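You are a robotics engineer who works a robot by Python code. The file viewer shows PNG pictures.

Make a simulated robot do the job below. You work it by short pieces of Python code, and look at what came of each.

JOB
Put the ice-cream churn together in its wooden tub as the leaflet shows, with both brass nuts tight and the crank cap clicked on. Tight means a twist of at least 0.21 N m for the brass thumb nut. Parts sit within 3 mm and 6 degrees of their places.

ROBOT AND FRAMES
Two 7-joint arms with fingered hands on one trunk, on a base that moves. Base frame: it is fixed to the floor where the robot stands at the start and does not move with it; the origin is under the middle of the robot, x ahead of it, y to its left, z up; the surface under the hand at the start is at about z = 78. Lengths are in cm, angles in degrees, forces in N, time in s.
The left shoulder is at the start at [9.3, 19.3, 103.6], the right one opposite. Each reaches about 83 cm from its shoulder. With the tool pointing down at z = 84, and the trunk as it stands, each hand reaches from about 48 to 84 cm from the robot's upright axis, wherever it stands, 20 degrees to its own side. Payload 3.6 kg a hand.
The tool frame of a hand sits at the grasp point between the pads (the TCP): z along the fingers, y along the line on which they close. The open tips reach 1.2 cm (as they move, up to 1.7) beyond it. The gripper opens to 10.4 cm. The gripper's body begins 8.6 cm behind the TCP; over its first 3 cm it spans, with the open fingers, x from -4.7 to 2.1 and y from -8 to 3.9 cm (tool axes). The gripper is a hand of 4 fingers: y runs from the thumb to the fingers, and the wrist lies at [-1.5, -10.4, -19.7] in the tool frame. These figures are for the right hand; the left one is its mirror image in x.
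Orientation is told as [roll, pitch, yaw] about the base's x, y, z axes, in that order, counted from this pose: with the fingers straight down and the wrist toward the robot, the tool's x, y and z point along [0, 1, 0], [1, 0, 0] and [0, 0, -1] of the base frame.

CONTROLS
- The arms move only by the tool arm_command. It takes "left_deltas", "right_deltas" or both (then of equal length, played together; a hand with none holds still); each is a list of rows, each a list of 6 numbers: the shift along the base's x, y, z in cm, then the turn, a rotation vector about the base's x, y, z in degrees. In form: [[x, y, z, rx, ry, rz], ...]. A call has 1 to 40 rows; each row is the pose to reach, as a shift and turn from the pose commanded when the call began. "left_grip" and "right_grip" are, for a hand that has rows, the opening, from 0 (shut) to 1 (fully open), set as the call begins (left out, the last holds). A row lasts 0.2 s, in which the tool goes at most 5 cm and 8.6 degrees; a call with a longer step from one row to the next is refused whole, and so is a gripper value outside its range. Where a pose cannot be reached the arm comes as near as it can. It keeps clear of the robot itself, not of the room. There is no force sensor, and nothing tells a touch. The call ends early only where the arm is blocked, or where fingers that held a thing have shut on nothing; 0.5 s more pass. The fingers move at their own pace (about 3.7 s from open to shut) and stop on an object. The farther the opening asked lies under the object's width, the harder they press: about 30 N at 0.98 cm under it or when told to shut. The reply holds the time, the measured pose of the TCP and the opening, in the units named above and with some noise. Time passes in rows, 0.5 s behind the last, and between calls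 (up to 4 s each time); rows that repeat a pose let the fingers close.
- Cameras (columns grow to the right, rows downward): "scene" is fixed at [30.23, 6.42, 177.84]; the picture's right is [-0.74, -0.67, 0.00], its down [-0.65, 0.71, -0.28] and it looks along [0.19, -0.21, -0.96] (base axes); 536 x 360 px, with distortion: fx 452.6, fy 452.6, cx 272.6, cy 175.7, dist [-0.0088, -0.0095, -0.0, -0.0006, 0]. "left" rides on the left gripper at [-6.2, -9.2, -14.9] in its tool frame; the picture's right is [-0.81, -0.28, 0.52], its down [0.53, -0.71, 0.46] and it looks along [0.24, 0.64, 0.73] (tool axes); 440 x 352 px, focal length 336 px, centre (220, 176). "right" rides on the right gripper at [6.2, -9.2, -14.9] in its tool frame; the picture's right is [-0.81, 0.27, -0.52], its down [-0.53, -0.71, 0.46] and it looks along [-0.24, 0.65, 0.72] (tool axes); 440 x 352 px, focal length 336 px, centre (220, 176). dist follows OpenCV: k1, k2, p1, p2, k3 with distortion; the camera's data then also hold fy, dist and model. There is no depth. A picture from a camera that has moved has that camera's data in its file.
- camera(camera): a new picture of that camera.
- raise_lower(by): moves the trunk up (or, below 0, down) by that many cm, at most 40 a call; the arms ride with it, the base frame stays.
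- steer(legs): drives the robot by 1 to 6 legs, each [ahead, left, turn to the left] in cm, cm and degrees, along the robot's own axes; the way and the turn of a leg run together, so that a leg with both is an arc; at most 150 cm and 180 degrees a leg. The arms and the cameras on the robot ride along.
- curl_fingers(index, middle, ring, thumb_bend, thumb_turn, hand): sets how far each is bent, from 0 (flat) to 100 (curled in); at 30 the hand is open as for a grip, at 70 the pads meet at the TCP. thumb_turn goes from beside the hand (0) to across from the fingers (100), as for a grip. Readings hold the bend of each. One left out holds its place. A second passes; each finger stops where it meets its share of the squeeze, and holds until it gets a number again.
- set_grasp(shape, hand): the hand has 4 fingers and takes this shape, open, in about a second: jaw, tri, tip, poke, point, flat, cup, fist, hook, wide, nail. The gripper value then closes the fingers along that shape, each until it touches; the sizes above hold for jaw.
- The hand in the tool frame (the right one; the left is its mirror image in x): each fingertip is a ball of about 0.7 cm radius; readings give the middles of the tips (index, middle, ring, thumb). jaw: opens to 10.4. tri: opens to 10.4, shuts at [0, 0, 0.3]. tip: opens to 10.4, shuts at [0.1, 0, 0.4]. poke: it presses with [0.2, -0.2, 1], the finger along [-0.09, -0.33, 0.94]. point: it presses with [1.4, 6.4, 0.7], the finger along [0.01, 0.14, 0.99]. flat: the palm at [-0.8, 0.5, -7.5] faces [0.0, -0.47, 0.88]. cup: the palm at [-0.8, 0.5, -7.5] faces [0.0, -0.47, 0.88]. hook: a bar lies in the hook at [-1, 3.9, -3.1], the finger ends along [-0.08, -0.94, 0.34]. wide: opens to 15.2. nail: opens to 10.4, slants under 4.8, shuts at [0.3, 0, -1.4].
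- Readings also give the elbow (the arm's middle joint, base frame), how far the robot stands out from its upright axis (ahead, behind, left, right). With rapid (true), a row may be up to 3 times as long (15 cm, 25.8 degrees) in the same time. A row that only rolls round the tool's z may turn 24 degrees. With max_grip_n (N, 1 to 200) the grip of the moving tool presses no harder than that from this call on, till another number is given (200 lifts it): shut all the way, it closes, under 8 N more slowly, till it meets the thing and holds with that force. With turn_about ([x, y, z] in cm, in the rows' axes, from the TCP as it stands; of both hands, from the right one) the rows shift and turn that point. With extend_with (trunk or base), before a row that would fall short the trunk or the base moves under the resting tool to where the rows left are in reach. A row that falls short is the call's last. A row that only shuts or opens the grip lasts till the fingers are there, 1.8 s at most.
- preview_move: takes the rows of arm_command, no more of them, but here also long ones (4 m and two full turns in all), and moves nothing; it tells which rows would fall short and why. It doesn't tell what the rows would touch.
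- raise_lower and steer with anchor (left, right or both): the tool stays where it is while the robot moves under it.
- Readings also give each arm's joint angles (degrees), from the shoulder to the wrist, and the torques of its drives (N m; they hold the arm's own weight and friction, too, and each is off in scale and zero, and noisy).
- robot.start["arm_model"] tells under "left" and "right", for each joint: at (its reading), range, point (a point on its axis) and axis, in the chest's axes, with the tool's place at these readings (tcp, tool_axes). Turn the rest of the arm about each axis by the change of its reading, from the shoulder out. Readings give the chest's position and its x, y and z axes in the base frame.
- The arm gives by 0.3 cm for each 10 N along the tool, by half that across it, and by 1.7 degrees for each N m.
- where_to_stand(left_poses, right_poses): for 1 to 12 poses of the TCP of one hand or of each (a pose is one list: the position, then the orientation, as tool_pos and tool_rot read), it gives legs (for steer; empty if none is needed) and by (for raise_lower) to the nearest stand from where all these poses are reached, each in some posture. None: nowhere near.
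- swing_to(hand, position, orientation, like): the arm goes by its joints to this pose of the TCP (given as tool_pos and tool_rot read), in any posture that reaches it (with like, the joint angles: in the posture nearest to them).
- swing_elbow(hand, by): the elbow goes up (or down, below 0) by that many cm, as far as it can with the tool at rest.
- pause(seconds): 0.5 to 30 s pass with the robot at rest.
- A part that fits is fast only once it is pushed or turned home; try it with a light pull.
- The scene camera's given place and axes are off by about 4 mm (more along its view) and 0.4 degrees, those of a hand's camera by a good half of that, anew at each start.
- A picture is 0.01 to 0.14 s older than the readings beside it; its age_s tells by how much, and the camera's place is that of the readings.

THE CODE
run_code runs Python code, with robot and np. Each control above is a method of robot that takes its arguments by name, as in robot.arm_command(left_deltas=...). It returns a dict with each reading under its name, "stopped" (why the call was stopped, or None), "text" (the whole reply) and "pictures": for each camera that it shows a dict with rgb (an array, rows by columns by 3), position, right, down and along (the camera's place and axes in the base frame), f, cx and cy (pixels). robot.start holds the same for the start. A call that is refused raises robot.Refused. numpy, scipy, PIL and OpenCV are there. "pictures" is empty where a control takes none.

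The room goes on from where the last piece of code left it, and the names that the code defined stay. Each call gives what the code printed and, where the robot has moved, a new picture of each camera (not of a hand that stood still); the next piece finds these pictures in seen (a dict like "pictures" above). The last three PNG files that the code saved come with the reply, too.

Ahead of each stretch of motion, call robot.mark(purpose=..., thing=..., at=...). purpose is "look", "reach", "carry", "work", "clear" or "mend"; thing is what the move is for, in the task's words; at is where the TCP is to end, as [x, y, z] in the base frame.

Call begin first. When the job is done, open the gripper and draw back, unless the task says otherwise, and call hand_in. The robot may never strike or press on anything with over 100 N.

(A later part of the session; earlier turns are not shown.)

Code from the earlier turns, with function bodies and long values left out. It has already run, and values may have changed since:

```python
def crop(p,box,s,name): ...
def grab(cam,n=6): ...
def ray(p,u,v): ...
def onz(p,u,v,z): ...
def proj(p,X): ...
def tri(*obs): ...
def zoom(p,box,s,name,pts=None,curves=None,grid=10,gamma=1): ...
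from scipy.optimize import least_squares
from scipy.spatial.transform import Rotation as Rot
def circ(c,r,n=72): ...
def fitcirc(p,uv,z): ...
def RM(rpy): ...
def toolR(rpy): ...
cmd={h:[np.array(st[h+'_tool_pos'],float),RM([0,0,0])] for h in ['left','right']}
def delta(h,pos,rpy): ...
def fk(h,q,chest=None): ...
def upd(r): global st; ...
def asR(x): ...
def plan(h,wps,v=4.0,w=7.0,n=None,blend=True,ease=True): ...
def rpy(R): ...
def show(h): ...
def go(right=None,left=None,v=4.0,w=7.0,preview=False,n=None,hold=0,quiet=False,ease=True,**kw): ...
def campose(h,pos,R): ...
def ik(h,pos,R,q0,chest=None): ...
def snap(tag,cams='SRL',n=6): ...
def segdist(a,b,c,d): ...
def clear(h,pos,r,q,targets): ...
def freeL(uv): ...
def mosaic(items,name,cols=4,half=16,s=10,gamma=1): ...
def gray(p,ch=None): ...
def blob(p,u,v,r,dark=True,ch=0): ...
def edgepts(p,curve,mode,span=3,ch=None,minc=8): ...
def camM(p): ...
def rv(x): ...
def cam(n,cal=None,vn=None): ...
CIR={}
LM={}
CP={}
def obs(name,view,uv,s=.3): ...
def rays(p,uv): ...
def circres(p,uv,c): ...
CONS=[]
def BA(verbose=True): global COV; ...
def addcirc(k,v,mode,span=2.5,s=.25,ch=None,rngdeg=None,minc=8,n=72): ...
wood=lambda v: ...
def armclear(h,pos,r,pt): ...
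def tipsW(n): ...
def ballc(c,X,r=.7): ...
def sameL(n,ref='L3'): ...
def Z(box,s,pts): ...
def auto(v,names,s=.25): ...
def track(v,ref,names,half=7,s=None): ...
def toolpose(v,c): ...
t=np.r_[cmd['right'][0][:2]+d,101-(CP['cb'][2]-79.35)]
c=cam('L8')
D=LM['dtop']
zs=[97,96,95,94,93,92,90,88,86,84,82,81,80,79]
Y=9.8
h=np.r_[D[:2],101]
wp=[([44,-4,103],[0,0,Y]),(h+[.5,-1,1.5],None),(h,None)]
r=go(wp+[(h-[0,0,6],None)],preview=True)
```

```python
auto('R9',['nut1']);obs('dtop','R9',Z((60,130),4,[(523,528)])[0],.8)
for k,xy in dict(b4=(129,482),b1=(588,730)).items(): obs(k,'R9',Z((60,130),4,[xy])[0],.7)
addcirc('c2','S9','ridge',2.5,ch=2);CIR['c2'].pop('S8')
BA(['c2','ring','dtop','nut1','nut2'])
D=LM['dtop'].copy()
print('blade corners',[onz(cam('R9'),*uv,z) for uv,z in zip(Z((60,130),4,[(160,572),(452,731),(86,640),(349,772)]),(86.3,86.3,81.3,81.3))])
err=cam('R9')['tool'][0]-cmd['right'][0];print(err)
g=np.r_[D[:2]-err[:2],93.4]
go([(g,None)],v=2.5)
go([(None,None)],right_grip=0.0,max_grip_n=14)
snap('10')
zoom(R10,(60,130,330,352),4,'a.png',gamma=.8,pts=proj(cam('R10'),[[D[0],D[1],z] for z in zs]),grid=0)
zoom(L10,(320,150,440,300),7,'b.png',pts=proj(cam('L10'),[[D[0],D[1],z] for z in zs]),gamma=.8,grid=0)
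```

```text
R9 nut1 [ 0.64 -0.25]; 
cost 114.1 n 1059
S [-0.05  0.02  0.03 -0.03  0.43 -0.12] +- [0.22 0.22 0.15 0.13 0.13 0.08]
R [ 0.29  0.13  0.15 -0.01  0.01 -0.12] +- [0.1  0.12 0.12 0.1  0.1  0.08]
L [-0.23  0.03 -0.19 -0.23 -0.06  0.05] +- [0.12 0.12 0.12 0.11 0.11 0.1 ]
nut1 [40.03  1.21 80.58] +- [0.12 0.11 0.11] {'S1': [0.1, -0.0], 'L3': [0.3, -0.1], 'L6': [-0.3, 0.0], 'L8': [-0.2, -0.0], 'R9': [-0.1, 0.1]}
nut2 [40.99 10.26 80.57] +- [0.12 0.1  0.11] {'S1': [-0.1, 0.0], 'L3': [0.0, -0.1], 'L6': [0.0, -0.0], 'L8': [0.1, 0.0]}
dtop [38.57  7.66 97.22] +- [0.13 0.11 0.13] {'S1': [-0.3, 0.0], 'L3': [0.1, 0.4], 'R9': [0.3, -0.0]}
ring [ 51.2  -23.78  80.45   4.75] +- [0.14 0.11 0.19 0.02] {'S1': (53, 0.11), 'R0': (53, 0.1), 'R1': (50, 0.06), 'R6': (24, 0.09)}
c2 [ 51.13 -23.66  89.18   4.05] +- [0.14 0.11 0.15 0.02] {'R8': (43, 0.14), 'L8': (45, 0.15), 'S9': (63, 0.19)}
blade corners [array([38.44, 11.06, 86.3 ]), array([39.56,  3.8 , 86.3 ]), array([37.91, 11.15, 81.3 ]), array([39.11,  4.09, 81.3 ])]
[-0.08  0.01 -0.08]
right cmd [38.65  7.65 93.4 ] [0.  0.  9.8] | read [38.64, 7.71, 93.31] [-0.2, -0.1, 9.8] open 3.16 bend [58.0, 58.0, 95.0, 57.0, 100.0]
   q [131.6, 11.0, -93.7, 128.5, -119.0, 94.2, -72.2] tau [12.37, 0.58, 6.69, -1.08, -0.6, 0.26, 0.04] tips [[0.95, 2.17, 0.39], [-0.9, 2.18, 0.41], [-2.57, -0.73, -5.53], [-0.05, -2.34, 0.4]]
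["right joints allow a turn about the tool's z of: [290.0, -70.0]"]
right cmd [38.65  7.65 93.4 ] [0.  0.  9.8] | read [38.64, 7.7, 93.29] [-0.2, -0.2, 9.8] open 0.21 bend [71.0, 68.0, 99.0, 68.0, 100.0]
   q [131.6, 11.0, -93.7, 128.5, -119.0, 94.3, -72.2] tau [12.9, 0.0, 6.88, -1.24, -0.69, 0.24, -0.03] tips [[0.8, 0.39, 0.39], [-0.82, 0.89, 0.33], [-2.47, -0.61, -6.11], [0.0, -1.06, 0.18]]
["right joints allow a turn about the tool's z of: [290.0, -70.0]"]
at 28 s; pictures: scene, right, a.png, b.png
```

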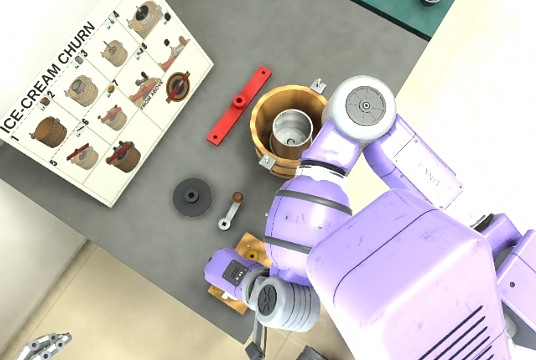

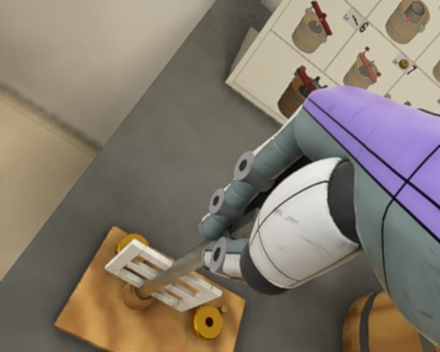

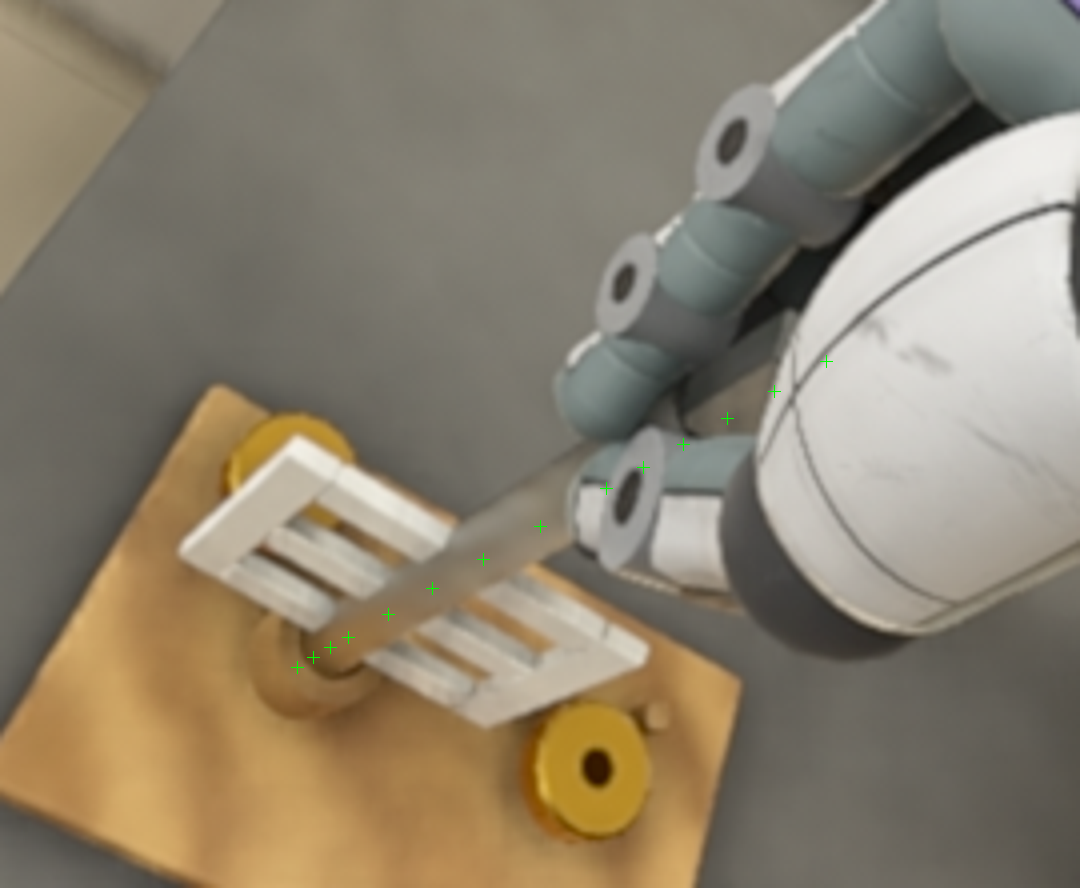

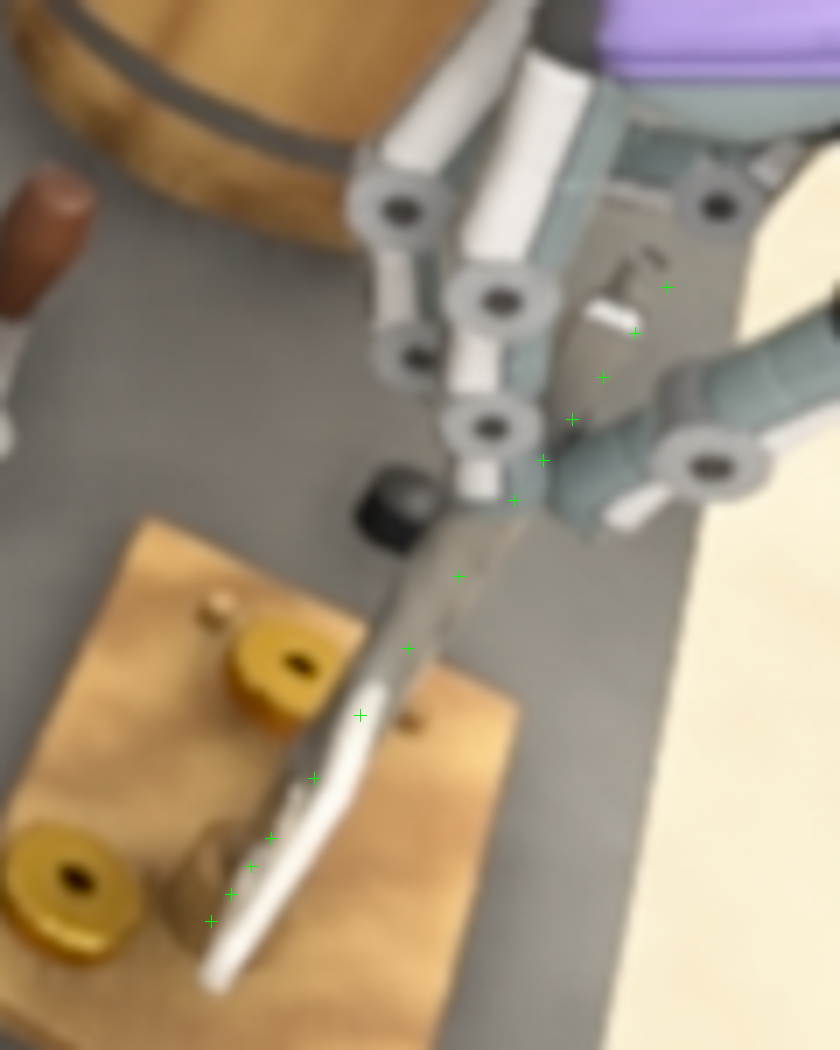

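```python
robot.mark(purpose='carry',thing='dasher',at=[51.1,-23.6,94.1])
go([(g+[0,0,5],None)],v=1.2)
snap('11')
zoom(R11,(60,130,330,352),4,'a.png',gamma=.8,pts=proj(cam('R11'),[[D[0],D[1],z+5] for z in zs]),grid=0)
zoom(L11,(320,130,440,300),7,'b.png',pts=proj(cam('L11'),[[D[0],D[1],z+5] for z in zs]),gamma=.8,grid=0)
```

```text
right cmd [38.65  7.65 98.4 ] [0.  0.  9.8] | read [38.58, 7.74, 98.41] [-0.2, -0.1, 9.9] open 0.22 bend [71.0, 69.0, 100.0, 68.0, 100.0]
   q [136.4, 12.0, -86.6, 126.7, -110.7, 96.2, -76.2] tau [12.7, 1.04, 6.94, -1.86, -0.72, 0.28, 0.03] tips [[0.9, 0.25, 0.27], [-0.82, 0.89, 0.33], [-2.63, -0.45, -6.64], [0.0, -1.06, 0.18]]
["right joints allow a turn about the tool's z of: [280.0, -70.0]"]
at 29 s; pictures: scene, right, a.png, b.png
```

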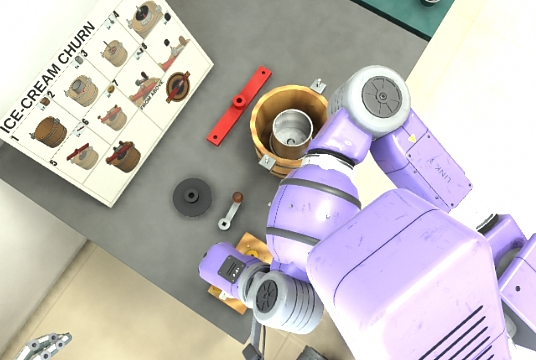

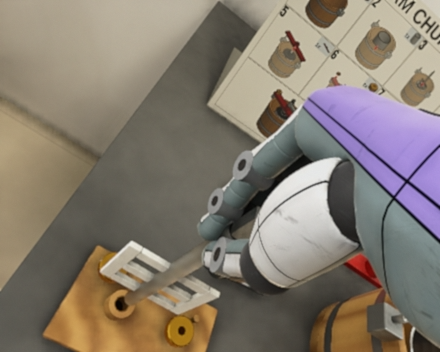

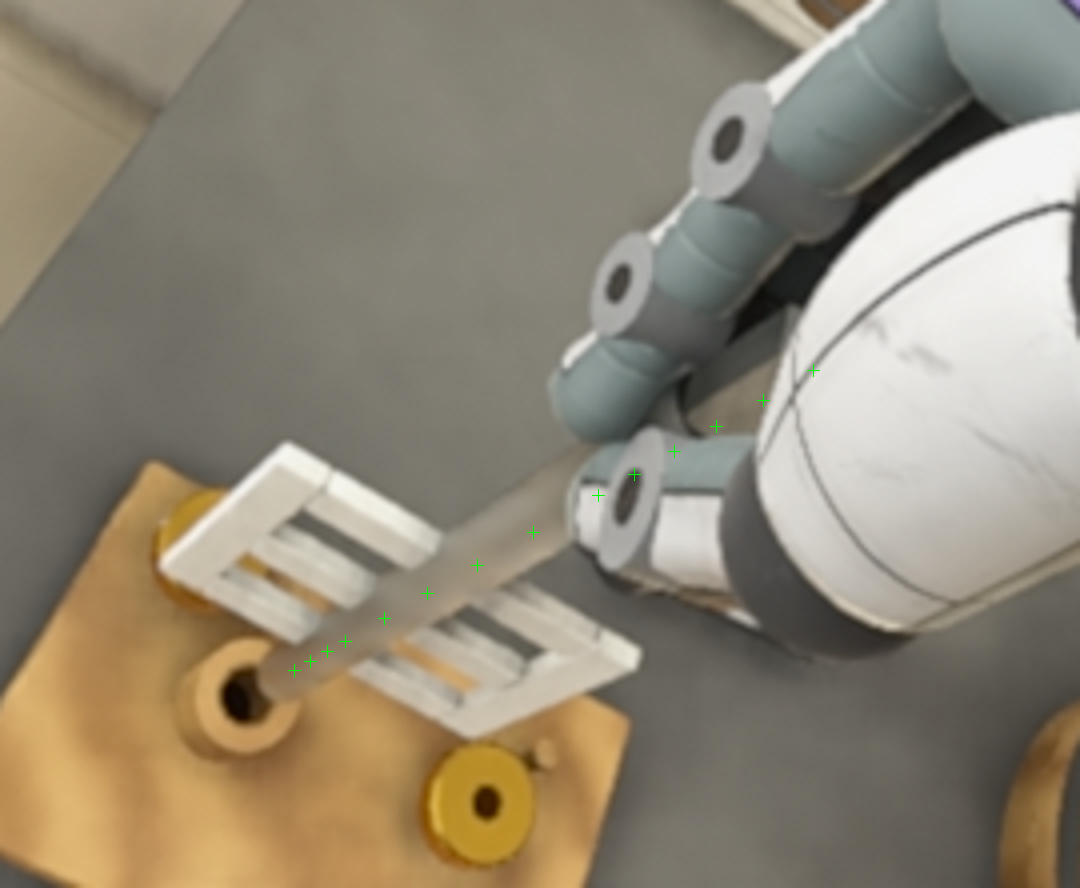

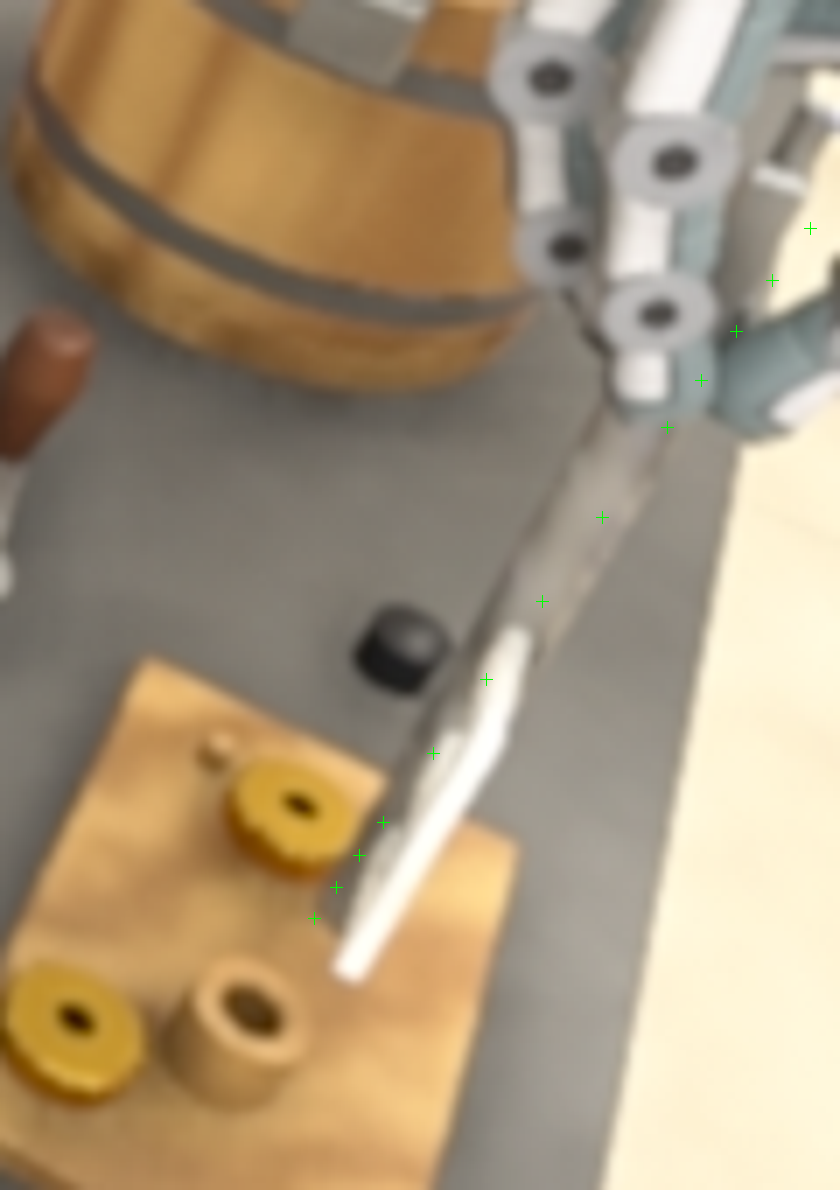

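```python
C2=CP['c2'][:2].copy()
t=np.r_[C2+[.2,.1],106.3]
wp=[([46,-2,106],None),([50,-10,110.5],None),(np.r_[t[:2]+[0,2],110.3],None),(t,None)]
r=go(wp,preview=True)
if r['text'].startswith('every'):
    go(wp,v=2.6)
    snap('12')
    tp=cam('R12')['tool'][0];ax=[tp+[0,0,z-93.3] for z in zs]
    zoom(R12,(70,190,270,352),6,'a.png',gamma=.8,pts=proj(cam('R12'),ax))
    zoom(L12,(360,10,440,130),9,'b.png',pts=proj(cam('L12'),ax),gamma=.8)
    zoom(S12,(265,75,325,150),14,'c.png',pts=proj(cam('S12'),ax),grid=5)
```

```text
13 rows: every row is in reach
right cmd [ 51.33 -23.56 106.3 ] [0.  0.  9.8] | read [51.24, -23.63, 106.29] [-0.2, -0.1, 9.9] open 0.18 bend [70.0, 68.0, 100.0, 69.0, 100.0]
   q [135.0, 65.7, -77.0, 115.3, -98.3, 82.0, -139.5] tau [10.91, -1.63, 7.4, -1.8, -0.54, -0.66, 0.04] tips [[0.86, 0.55, 0.38], [-1.04, 0.88, 0.45], [-2.63, -0.45, -6.64], [0.32, -0.36, 0.09]]
["right joints allow a turn about the tool's z of: [160.0, -20.0]"]
at 34 s; pictures: scene, right, a.png, b.png, c.png
```

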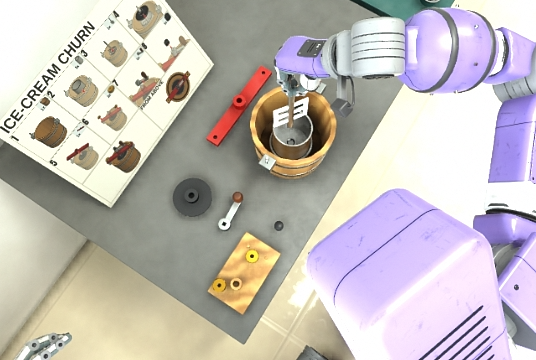

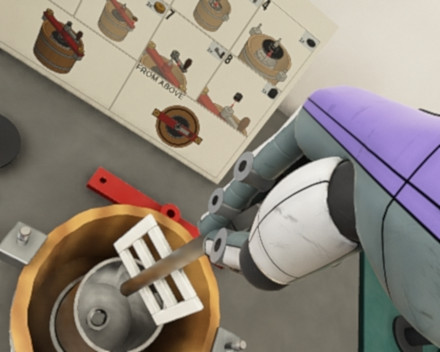

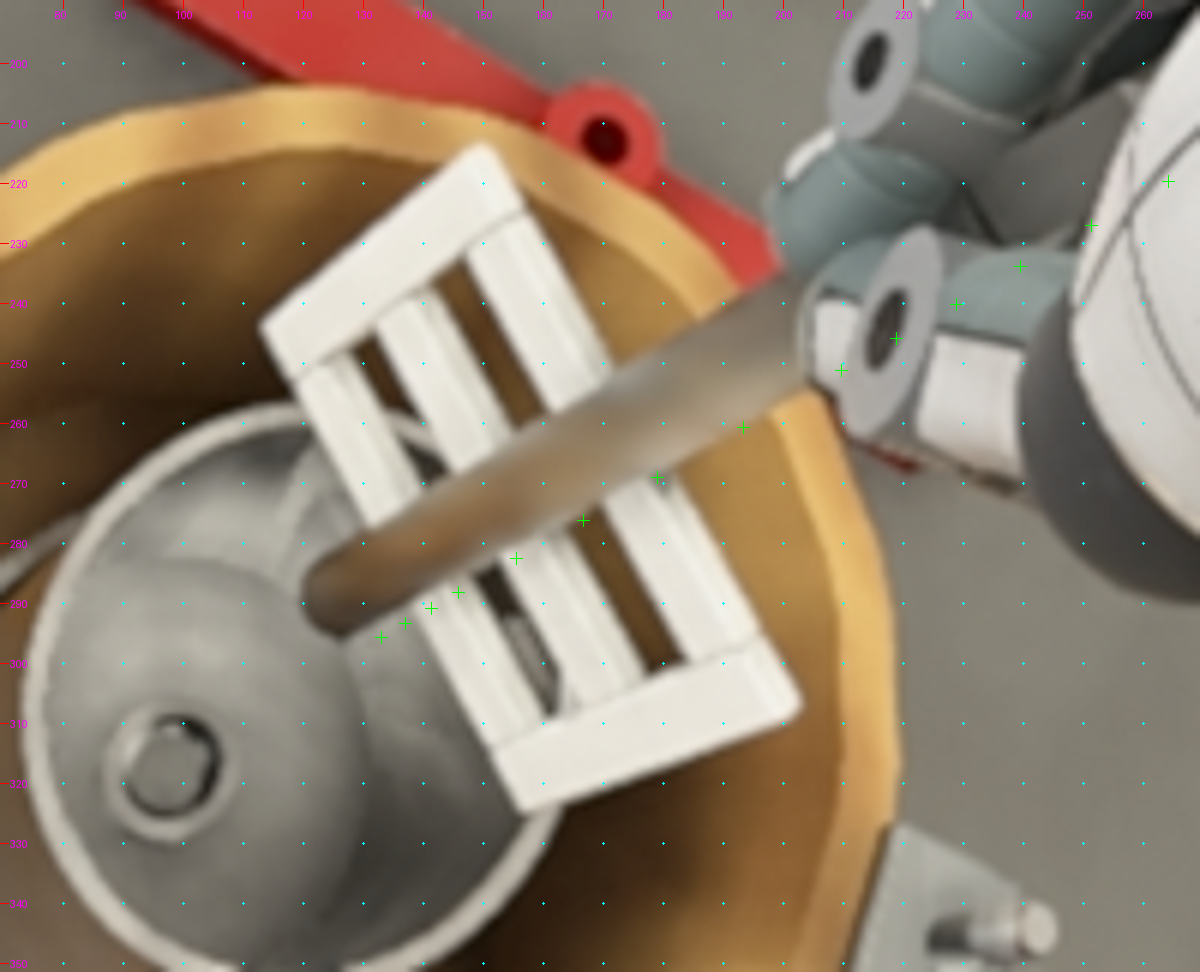

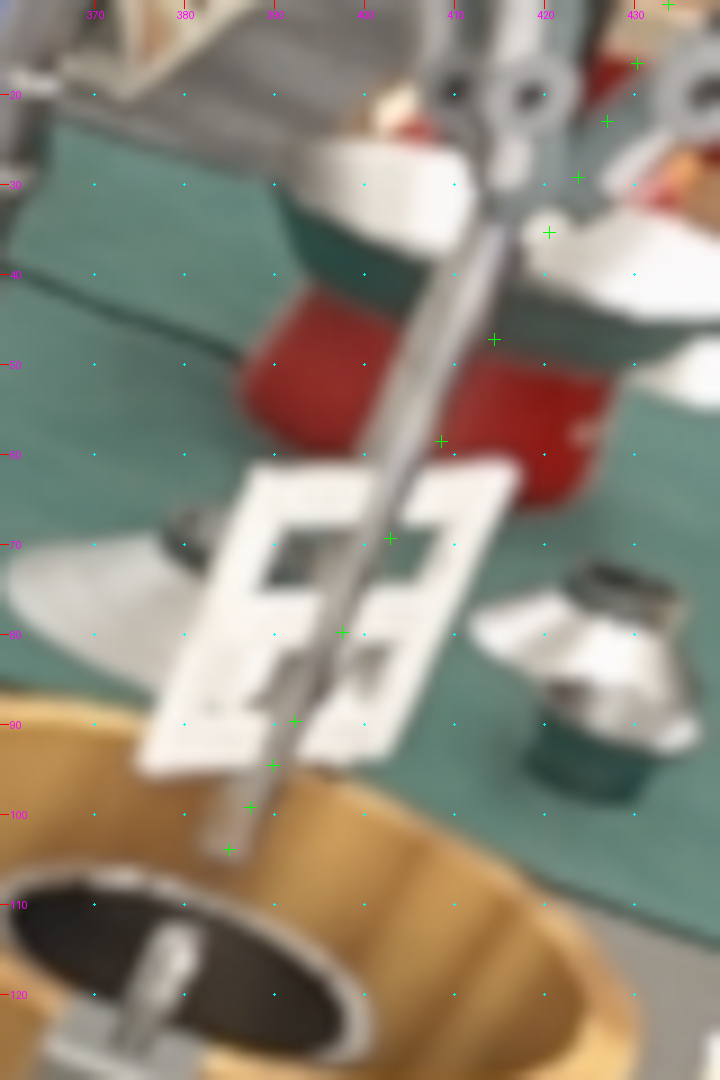

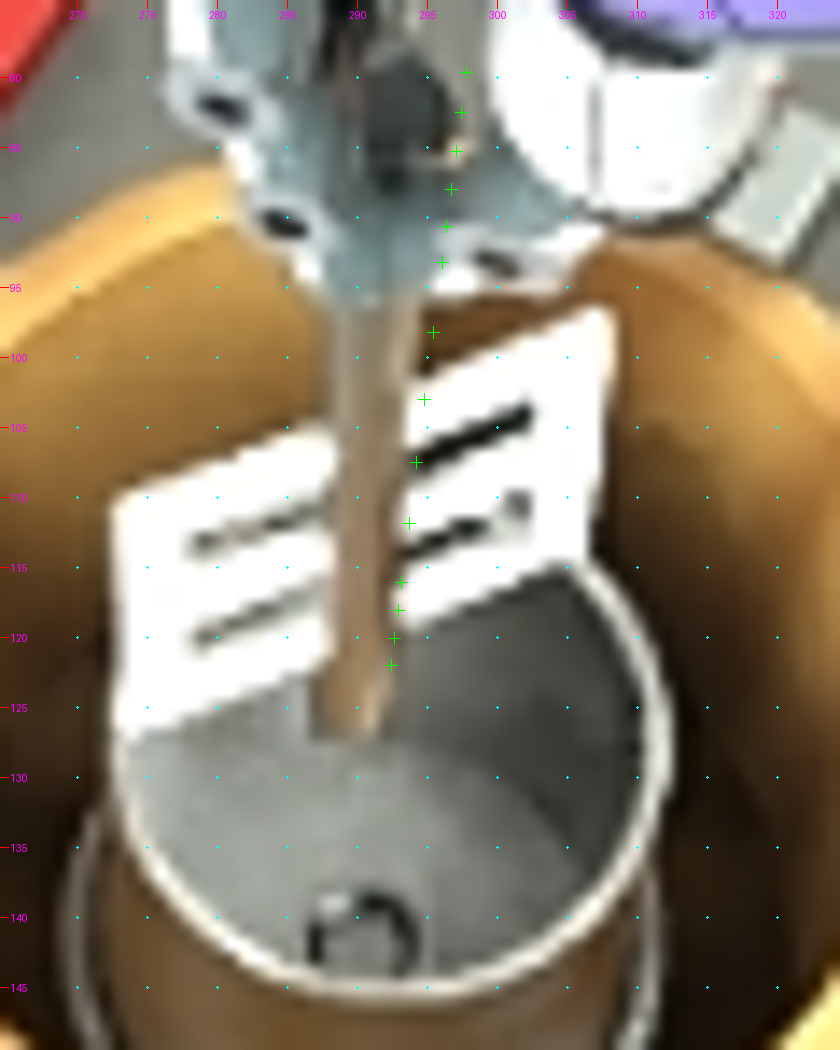

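```python
auto('R12',['hL','boss']);track('L12','L8',['hL','boss','hub','nut2','b1','b3','b4','lugA','lfR','lid'])
obs('studR','R12',Z((70,190),6,[(1038,928)])[0],.4)
addcirc('c2','R12','ridge',4,ch=2,rngdeg=[(40,150)])
BA(['c2','ring','studR'])
cR,cL,cS=cam('R12'),cam('L12'),cam('S12')
Q={}
for k,a,b,c in[('tip',(127,289),(384.5,104),(289.4,125.3)),('tA',(149.5,214.5),(388.5,61.5),(273,110)),('tB',(201.5,306.5),(416.5,61),(307.7,97)),('bA',(113.5,244),(375.5,95),(273,126.5)),('bB',(157,324),(402,93.5),(306.3,113.5))]:
    Q[k],e=tri((cR,*a),(cL,*b),(cS,*c));print(k,Q[k],np.round(e,2))
def fitline(obsl,z0,z1,x0):
    def f(x):
        A=np.r_[x[:2],z0];Bq=np.r_[x[2:],z1];r=[]
        for c,pts in obsl:
            a,b=proj(c,[A,Bq]);n=np.array([(b-a)[1],-(b-a)[0]]);n/=np.linalg.norm(n);r+=[(np.array(p)-a)@n for p in pts]
        return r
    s=least_squares(f,np.r_[x0,x0]);return np.r_[s.x[:2],z0],np.r_[s.x[2:],z1],s.fun
print(fitline([(cR,[(127,289),(160,268.7),(195,248.3)]),(cL,[(384.5,104),(403.3,57),(413,37)]),(cS,[(289.4,125.3),(291.3,98)])],91,106,C2))
print((Q['tA']+Q['tB'])/2,(Q['bA']+Q['bB'])/2,cR['tool'][0])
d=Q['tA']+Q['bA']-Q['tB']-Q['bB'];print('blade yaw',np.degrees(np.arctan2(-d[0],d[1])),np.linalg.norm(d)/2)
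print('socket',onz(cR,98,317,80.35))
```

```text
R12 hL [0.63 0.16]; R12 boss [0.49 0.11]; 
hL [0.06 0.07]; boss [ 0.17 -0.06]; hub [0.05 0.13]; nut2 [0.2  0.29]; b1 [0.17 0.12]; b3 [0.01 0.07]; b4 [-0.14 -0.08]; lugA [0.06 0.04]; lfR [ 0.03 -0.01]; lid [0.2  0.13]; 
cost 120.1 n 1118
S [-0.06  0.03 -0.   -0.02  0.43 -0.13] +- [0.22 0.22 0.15 0.12 0.13 0.08]
R [ 0.29  0.14  0.15 -0.01  0.   -0.12] +- [0.1  0.11 0.12 0.1  0.1  0.08]
L [-0.22  0.03 -0.21 -0.22 -0.07  0.06] +- [0.12 0.12 0.12 0.1  0.11 0.1 ]
studR [ 52.94 -33.7   93.96] +- [0.14 0.12 0.13] {'S4': [0.2, 0.0], 'L3': [0.5, -1.2], 'R6': [-0.0, 0.0], 'R8': [-0.3, -0.3], 'R12': [-0.1, 0.0]}
ring [ 51.22 -23.79  80.44   4.75] +- [0.13 0.11 0.19 0.02] {'S1': (53, 0.11), 'R0': (53, 0.1), 'R1': (50, 0.06), 'R6': (24, 0.09)}
c2 [ 51.15 -23.67  89.17   4.05] +- [0.13 0.11 0.14 0.02] {'R8': (43, 0.13), 'L8': (45, 0.16), 'S9': (63, 0.2), 'R12': (21, 0.1)}
tip [ 51.17 -22.67  92.27] [0.11 0.02 0.12]
tA [ 53.35 -19.95 100.38] [0.1  0.01 0.11]
tB [ 50.39 -26.38 100.34] [0.04 0.07 0.04]
bA [ 52.73 -19.45  94.38] [0.1  0.02 0.11]
bB [ 49.83 -26.07  94.17] [0.03 0.04 0.04]
(array([ 51.13, -22.69,  91.  ]), array([ 52.38, -23.51, 106.  ]), array([-0.23,  0.33, -0.04, -0.32,  0.79, -0.3 ,  0.26, -0.62]))
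[ 51.87 -23.17 100.36] [ 51.28 -22.76  94.28] [ 51.2  -23.6  106.22]
blade yaw -24.141493220764144 7.152189506595863
socket [ 51.16 -23.65  80.35]
at 34 s; pictures: none, as the robot has not moved
```

```python
def align(a,b=np.array([0,0,1.])):
    a=a/np.linalg.norm(a);w=np.cross(a,b);return Rot.from_rotvec(w/np.linalg.norm(w)*np.arcsin(np.linalg.norm(w))).as_matrix()
def place(pt_now,pt_goal,Rc=np.eye(3),h='right'):
    return np.array(pt_goal)+Rc@(cmd[h][0]-np.array(pt_now)),Rc@cmd[h][1]
Rc=align(np.array([1.28,-.85,15]));tip=np.array([51.21,-22.73,92.3])
p1,R1_=place(tip,np.r_[CP['c2'][:2],89],Rc);print(p1,rpy(R1_))
go([(p1,R1_),(p1-[0,0,1.3],None)],v=1.5,w=3)
snap('13')
ax=[np.r_[CP['c2'][:2],z] for z in(80,87.7,90,93,96,99,101)]
zoom(R13,(70,190,270,352),6,'a.png',gamma=.8,pts=proj(cam('R13'),ax))
zoom(L13,(350,30,440,140),9,'b.png',pts=proj(cam('L12'),ax),gamma=.8)
zoom(S13,(265,85,325,150),14,'c.png',pts=proj(cam('S13'),ax),grid=5)
```

```text
[ 50.07 -23.7  102.98] [-4.02 -4.25  9.95]
right cmd [ 50.07 -23.7  101.68] [-4.02 -4.25  9.95] | read [50.18, -23.69, 101.56] [-4.2, -4.2, 10.0] open 0.18 bend [70.0, 68.0, 100.0, 69.0, 100.0]
   q [129.5, 70.5, -79.2, 126.0, -109.8, 76.7, -134.0] tau [10.23, -1.31, 7.16, -1.82, -0.55, -0.57, 0.08] tips [[0.86, 0.55, 0.38], [-1.04, 0.88, 0.45], [-2.63, -0.45, -6.64], [0.32, -0.36, 0.09]]
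["right joints allow a turn about the tool's z of: [320.0, -20.0]"]
at 35 s; pictures: scene, right, a.png, b.png, c.png
```

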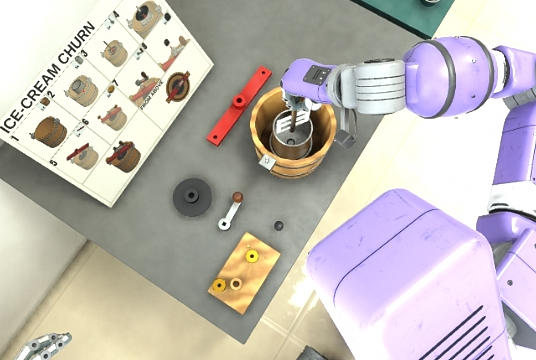

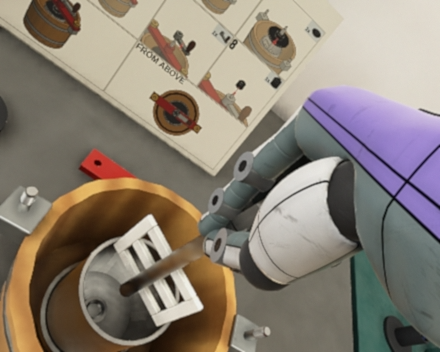

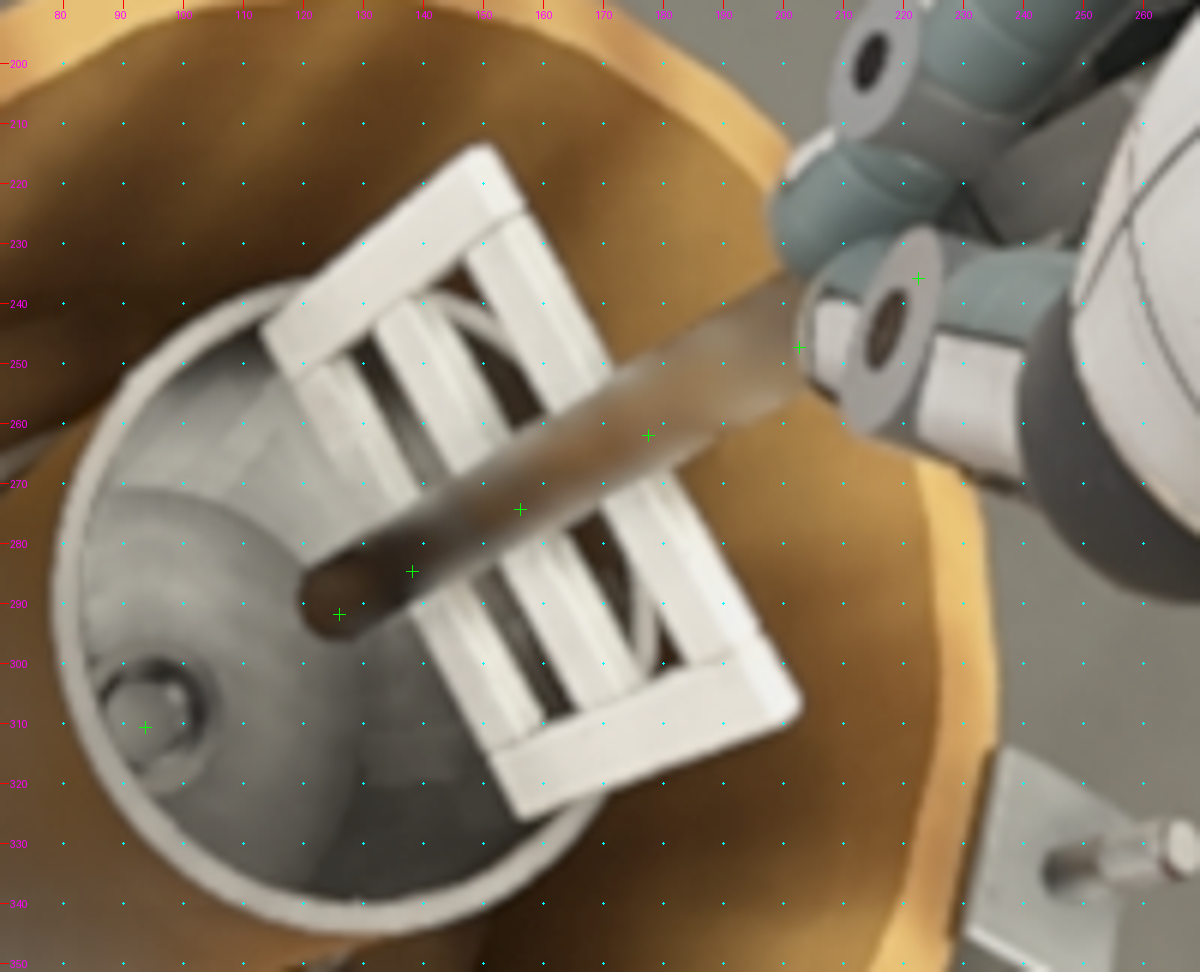

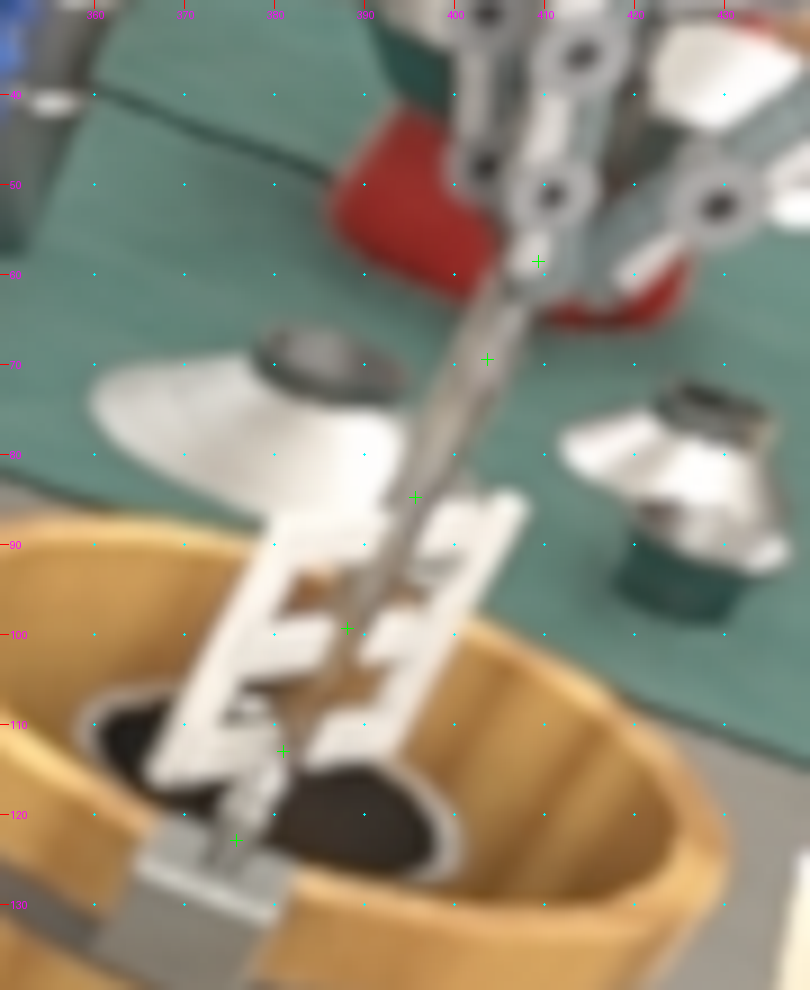

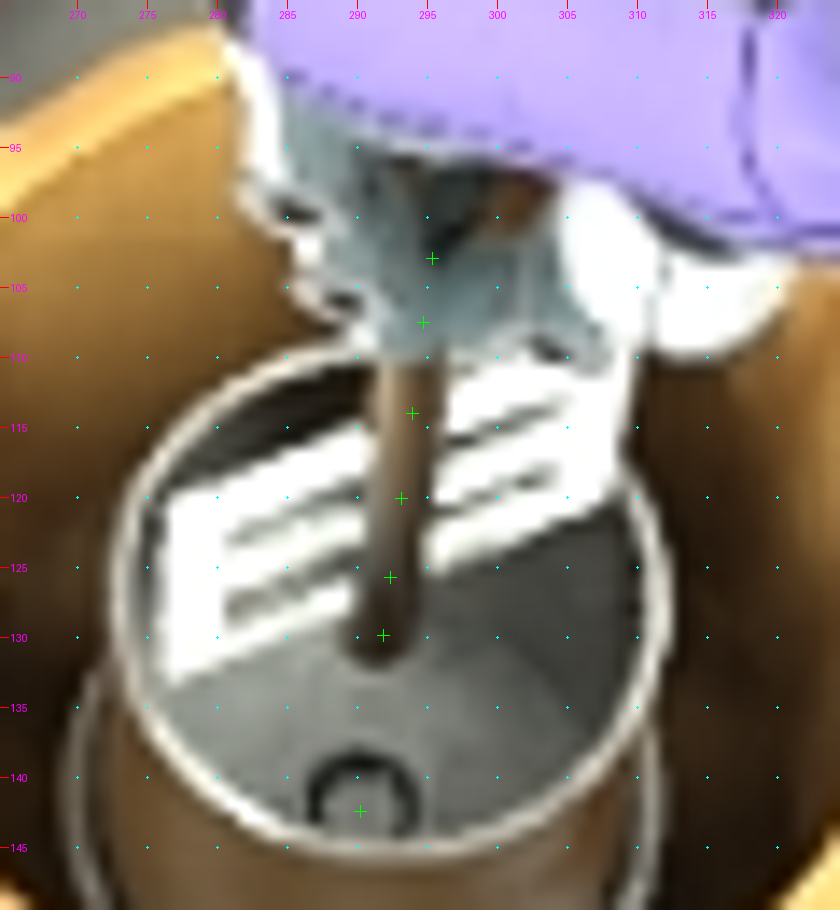

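```python
p2=cmd['right'][0]+[-.1,-.03,0]
go([(p2-[0,0,.4],None),(p2-[0,0,8.0],None)],v=1.1)
snap('14')
ax=[np.r_[CP['c2'][:2],z] for z in(80,87.7,90,93,96,98)]
zoom(R14,(70,150,290,352),5,'a.png',gamma=.7,pts=proj(cam('R14'),ax))
zoom(L14,(350,50,440,140),9,'b.png',pts=proj(cam('L12'),ax),gamma=.8)
zoom(S14,(265,95,325,160),14,'c.png',pts=proj(cam('S13'),ax),grid=5)
```

```text
right cmd [ 49.97 -23.73  93.68] [-4.02 -4.25  9.95] | read [50.11, -23.65, 93.84] [-4.2, -4.3, 10.0] open 0.18 bend [70.0, 68.0, 100.0, 69.0, 100.0]
   q [119.2, 72.7, -83.5, 129.4, -122.2, 68.6, -129.0] tau [8.78, 0.54, 6.29, -0.36, -0.45, -0.23, 0.05] tips [[0.86, 0.55, 0.38], [-1.04, 0.88, 0.45], [-2.63, -0.45, -6.64], [0.32, -0.36, 0.09]]
["right joints allow a turn about the tool's z of: [320.0, -20.0]"]
at 38 s; pictures: scene, right, a.png, b.png, c.png
```

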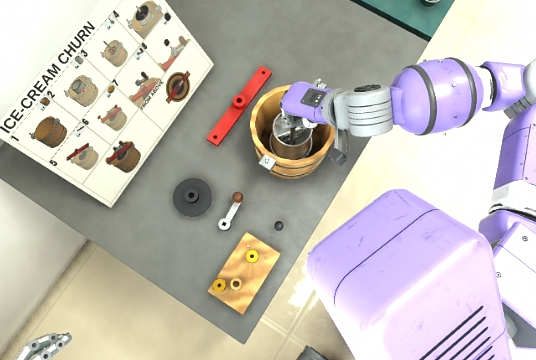

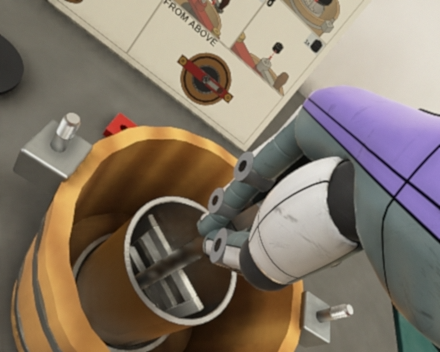

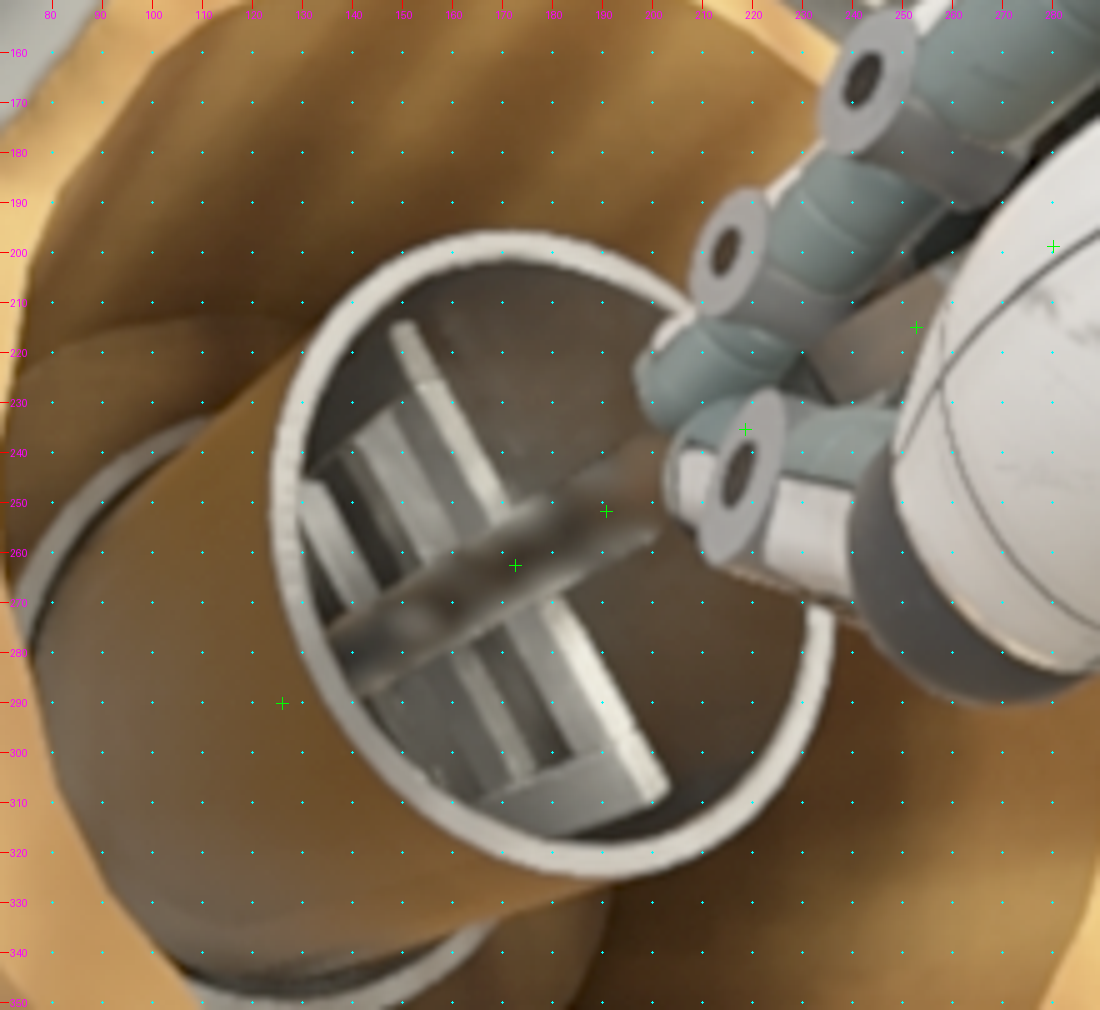

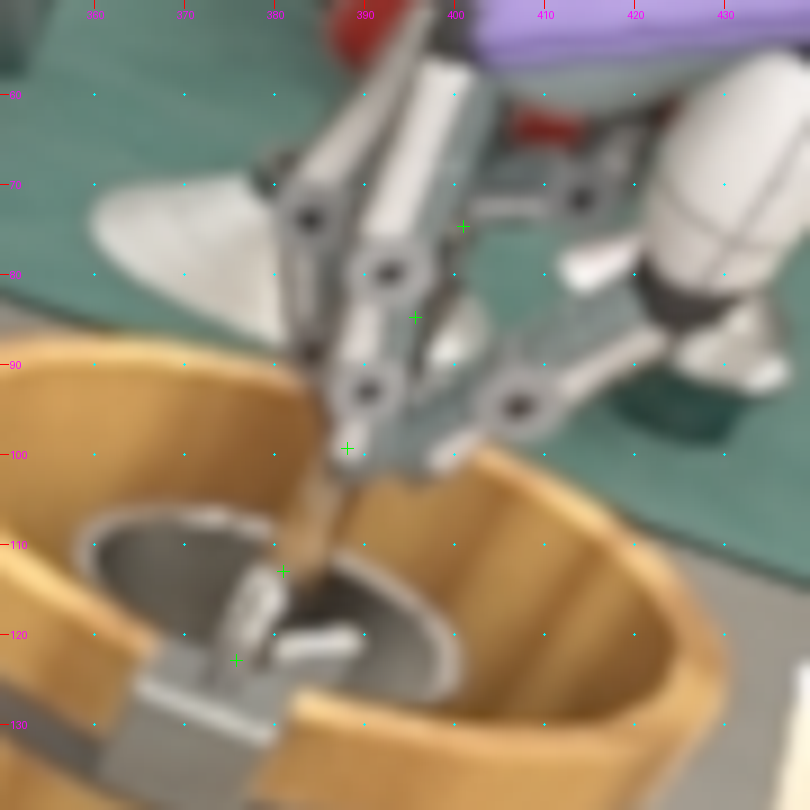

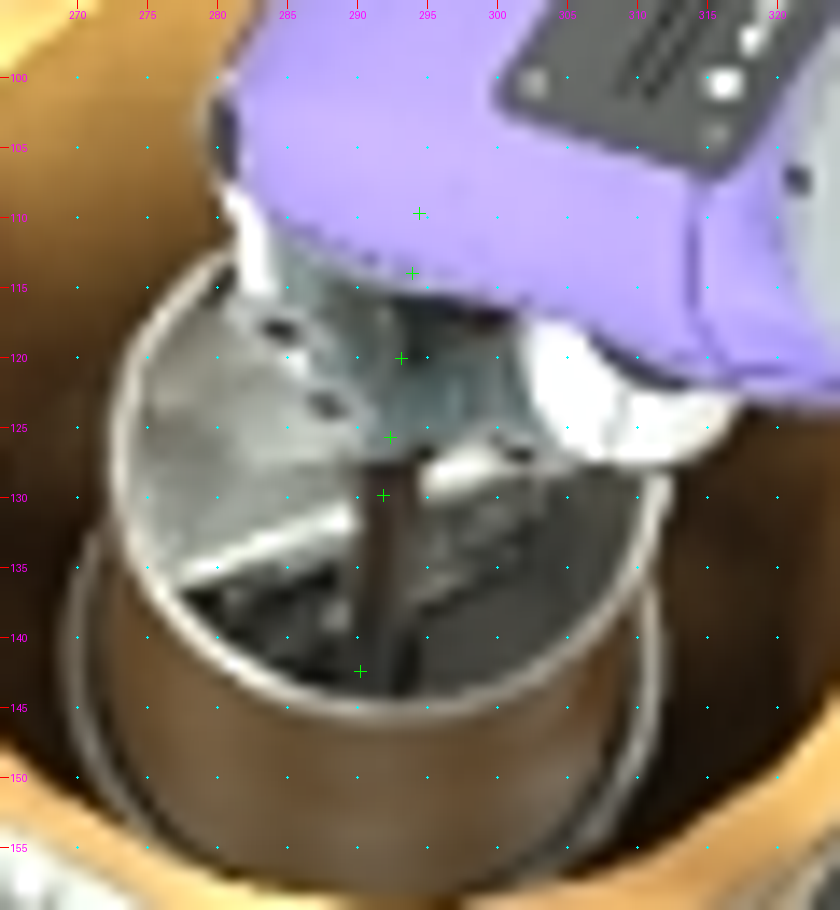

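```python
robot.mark(purpose='clear',thing='dasher',at=[50,-23.3,102])
upd(robot.curl_fingers(middle=57,thumb_bend=60,hand='right'));show('right')
snap('15')
zoom(R15,(70,150,290,352),5,'a.png',gamma=.7,pts=proj(cam('R15'),ax),grid=0)
zoom(L15,(350,50,440,140),9,'b.png',pts=proj(cam('L12'),ax),gamma=.8,grid=0)
```

```text
right cmd [ 49.97 -23.73  93.68] [-4.02 -4.25  9.95] | read [49.87, -23.56, 93.82] [-4.1, -4.3, 10.0] open 1.03 bend [70.0, 56.0, 100.0, 59.0, 100.0]
   q [119.1, 72.7, -83.6, 129.4, -122.2, 68.6, -128.9] tau [10.29, 0.91, 7.0, -0.73, -0.49, -0.32, -0.02] tips [[0.9, 0.34, 0.4], [-0.91, 2.52, 0.28], [-2.63, -0.45, -6.64], [0.13, -1.84, 0.23]]
at 39 s; pictures: scene, right, a.png, b.png
```

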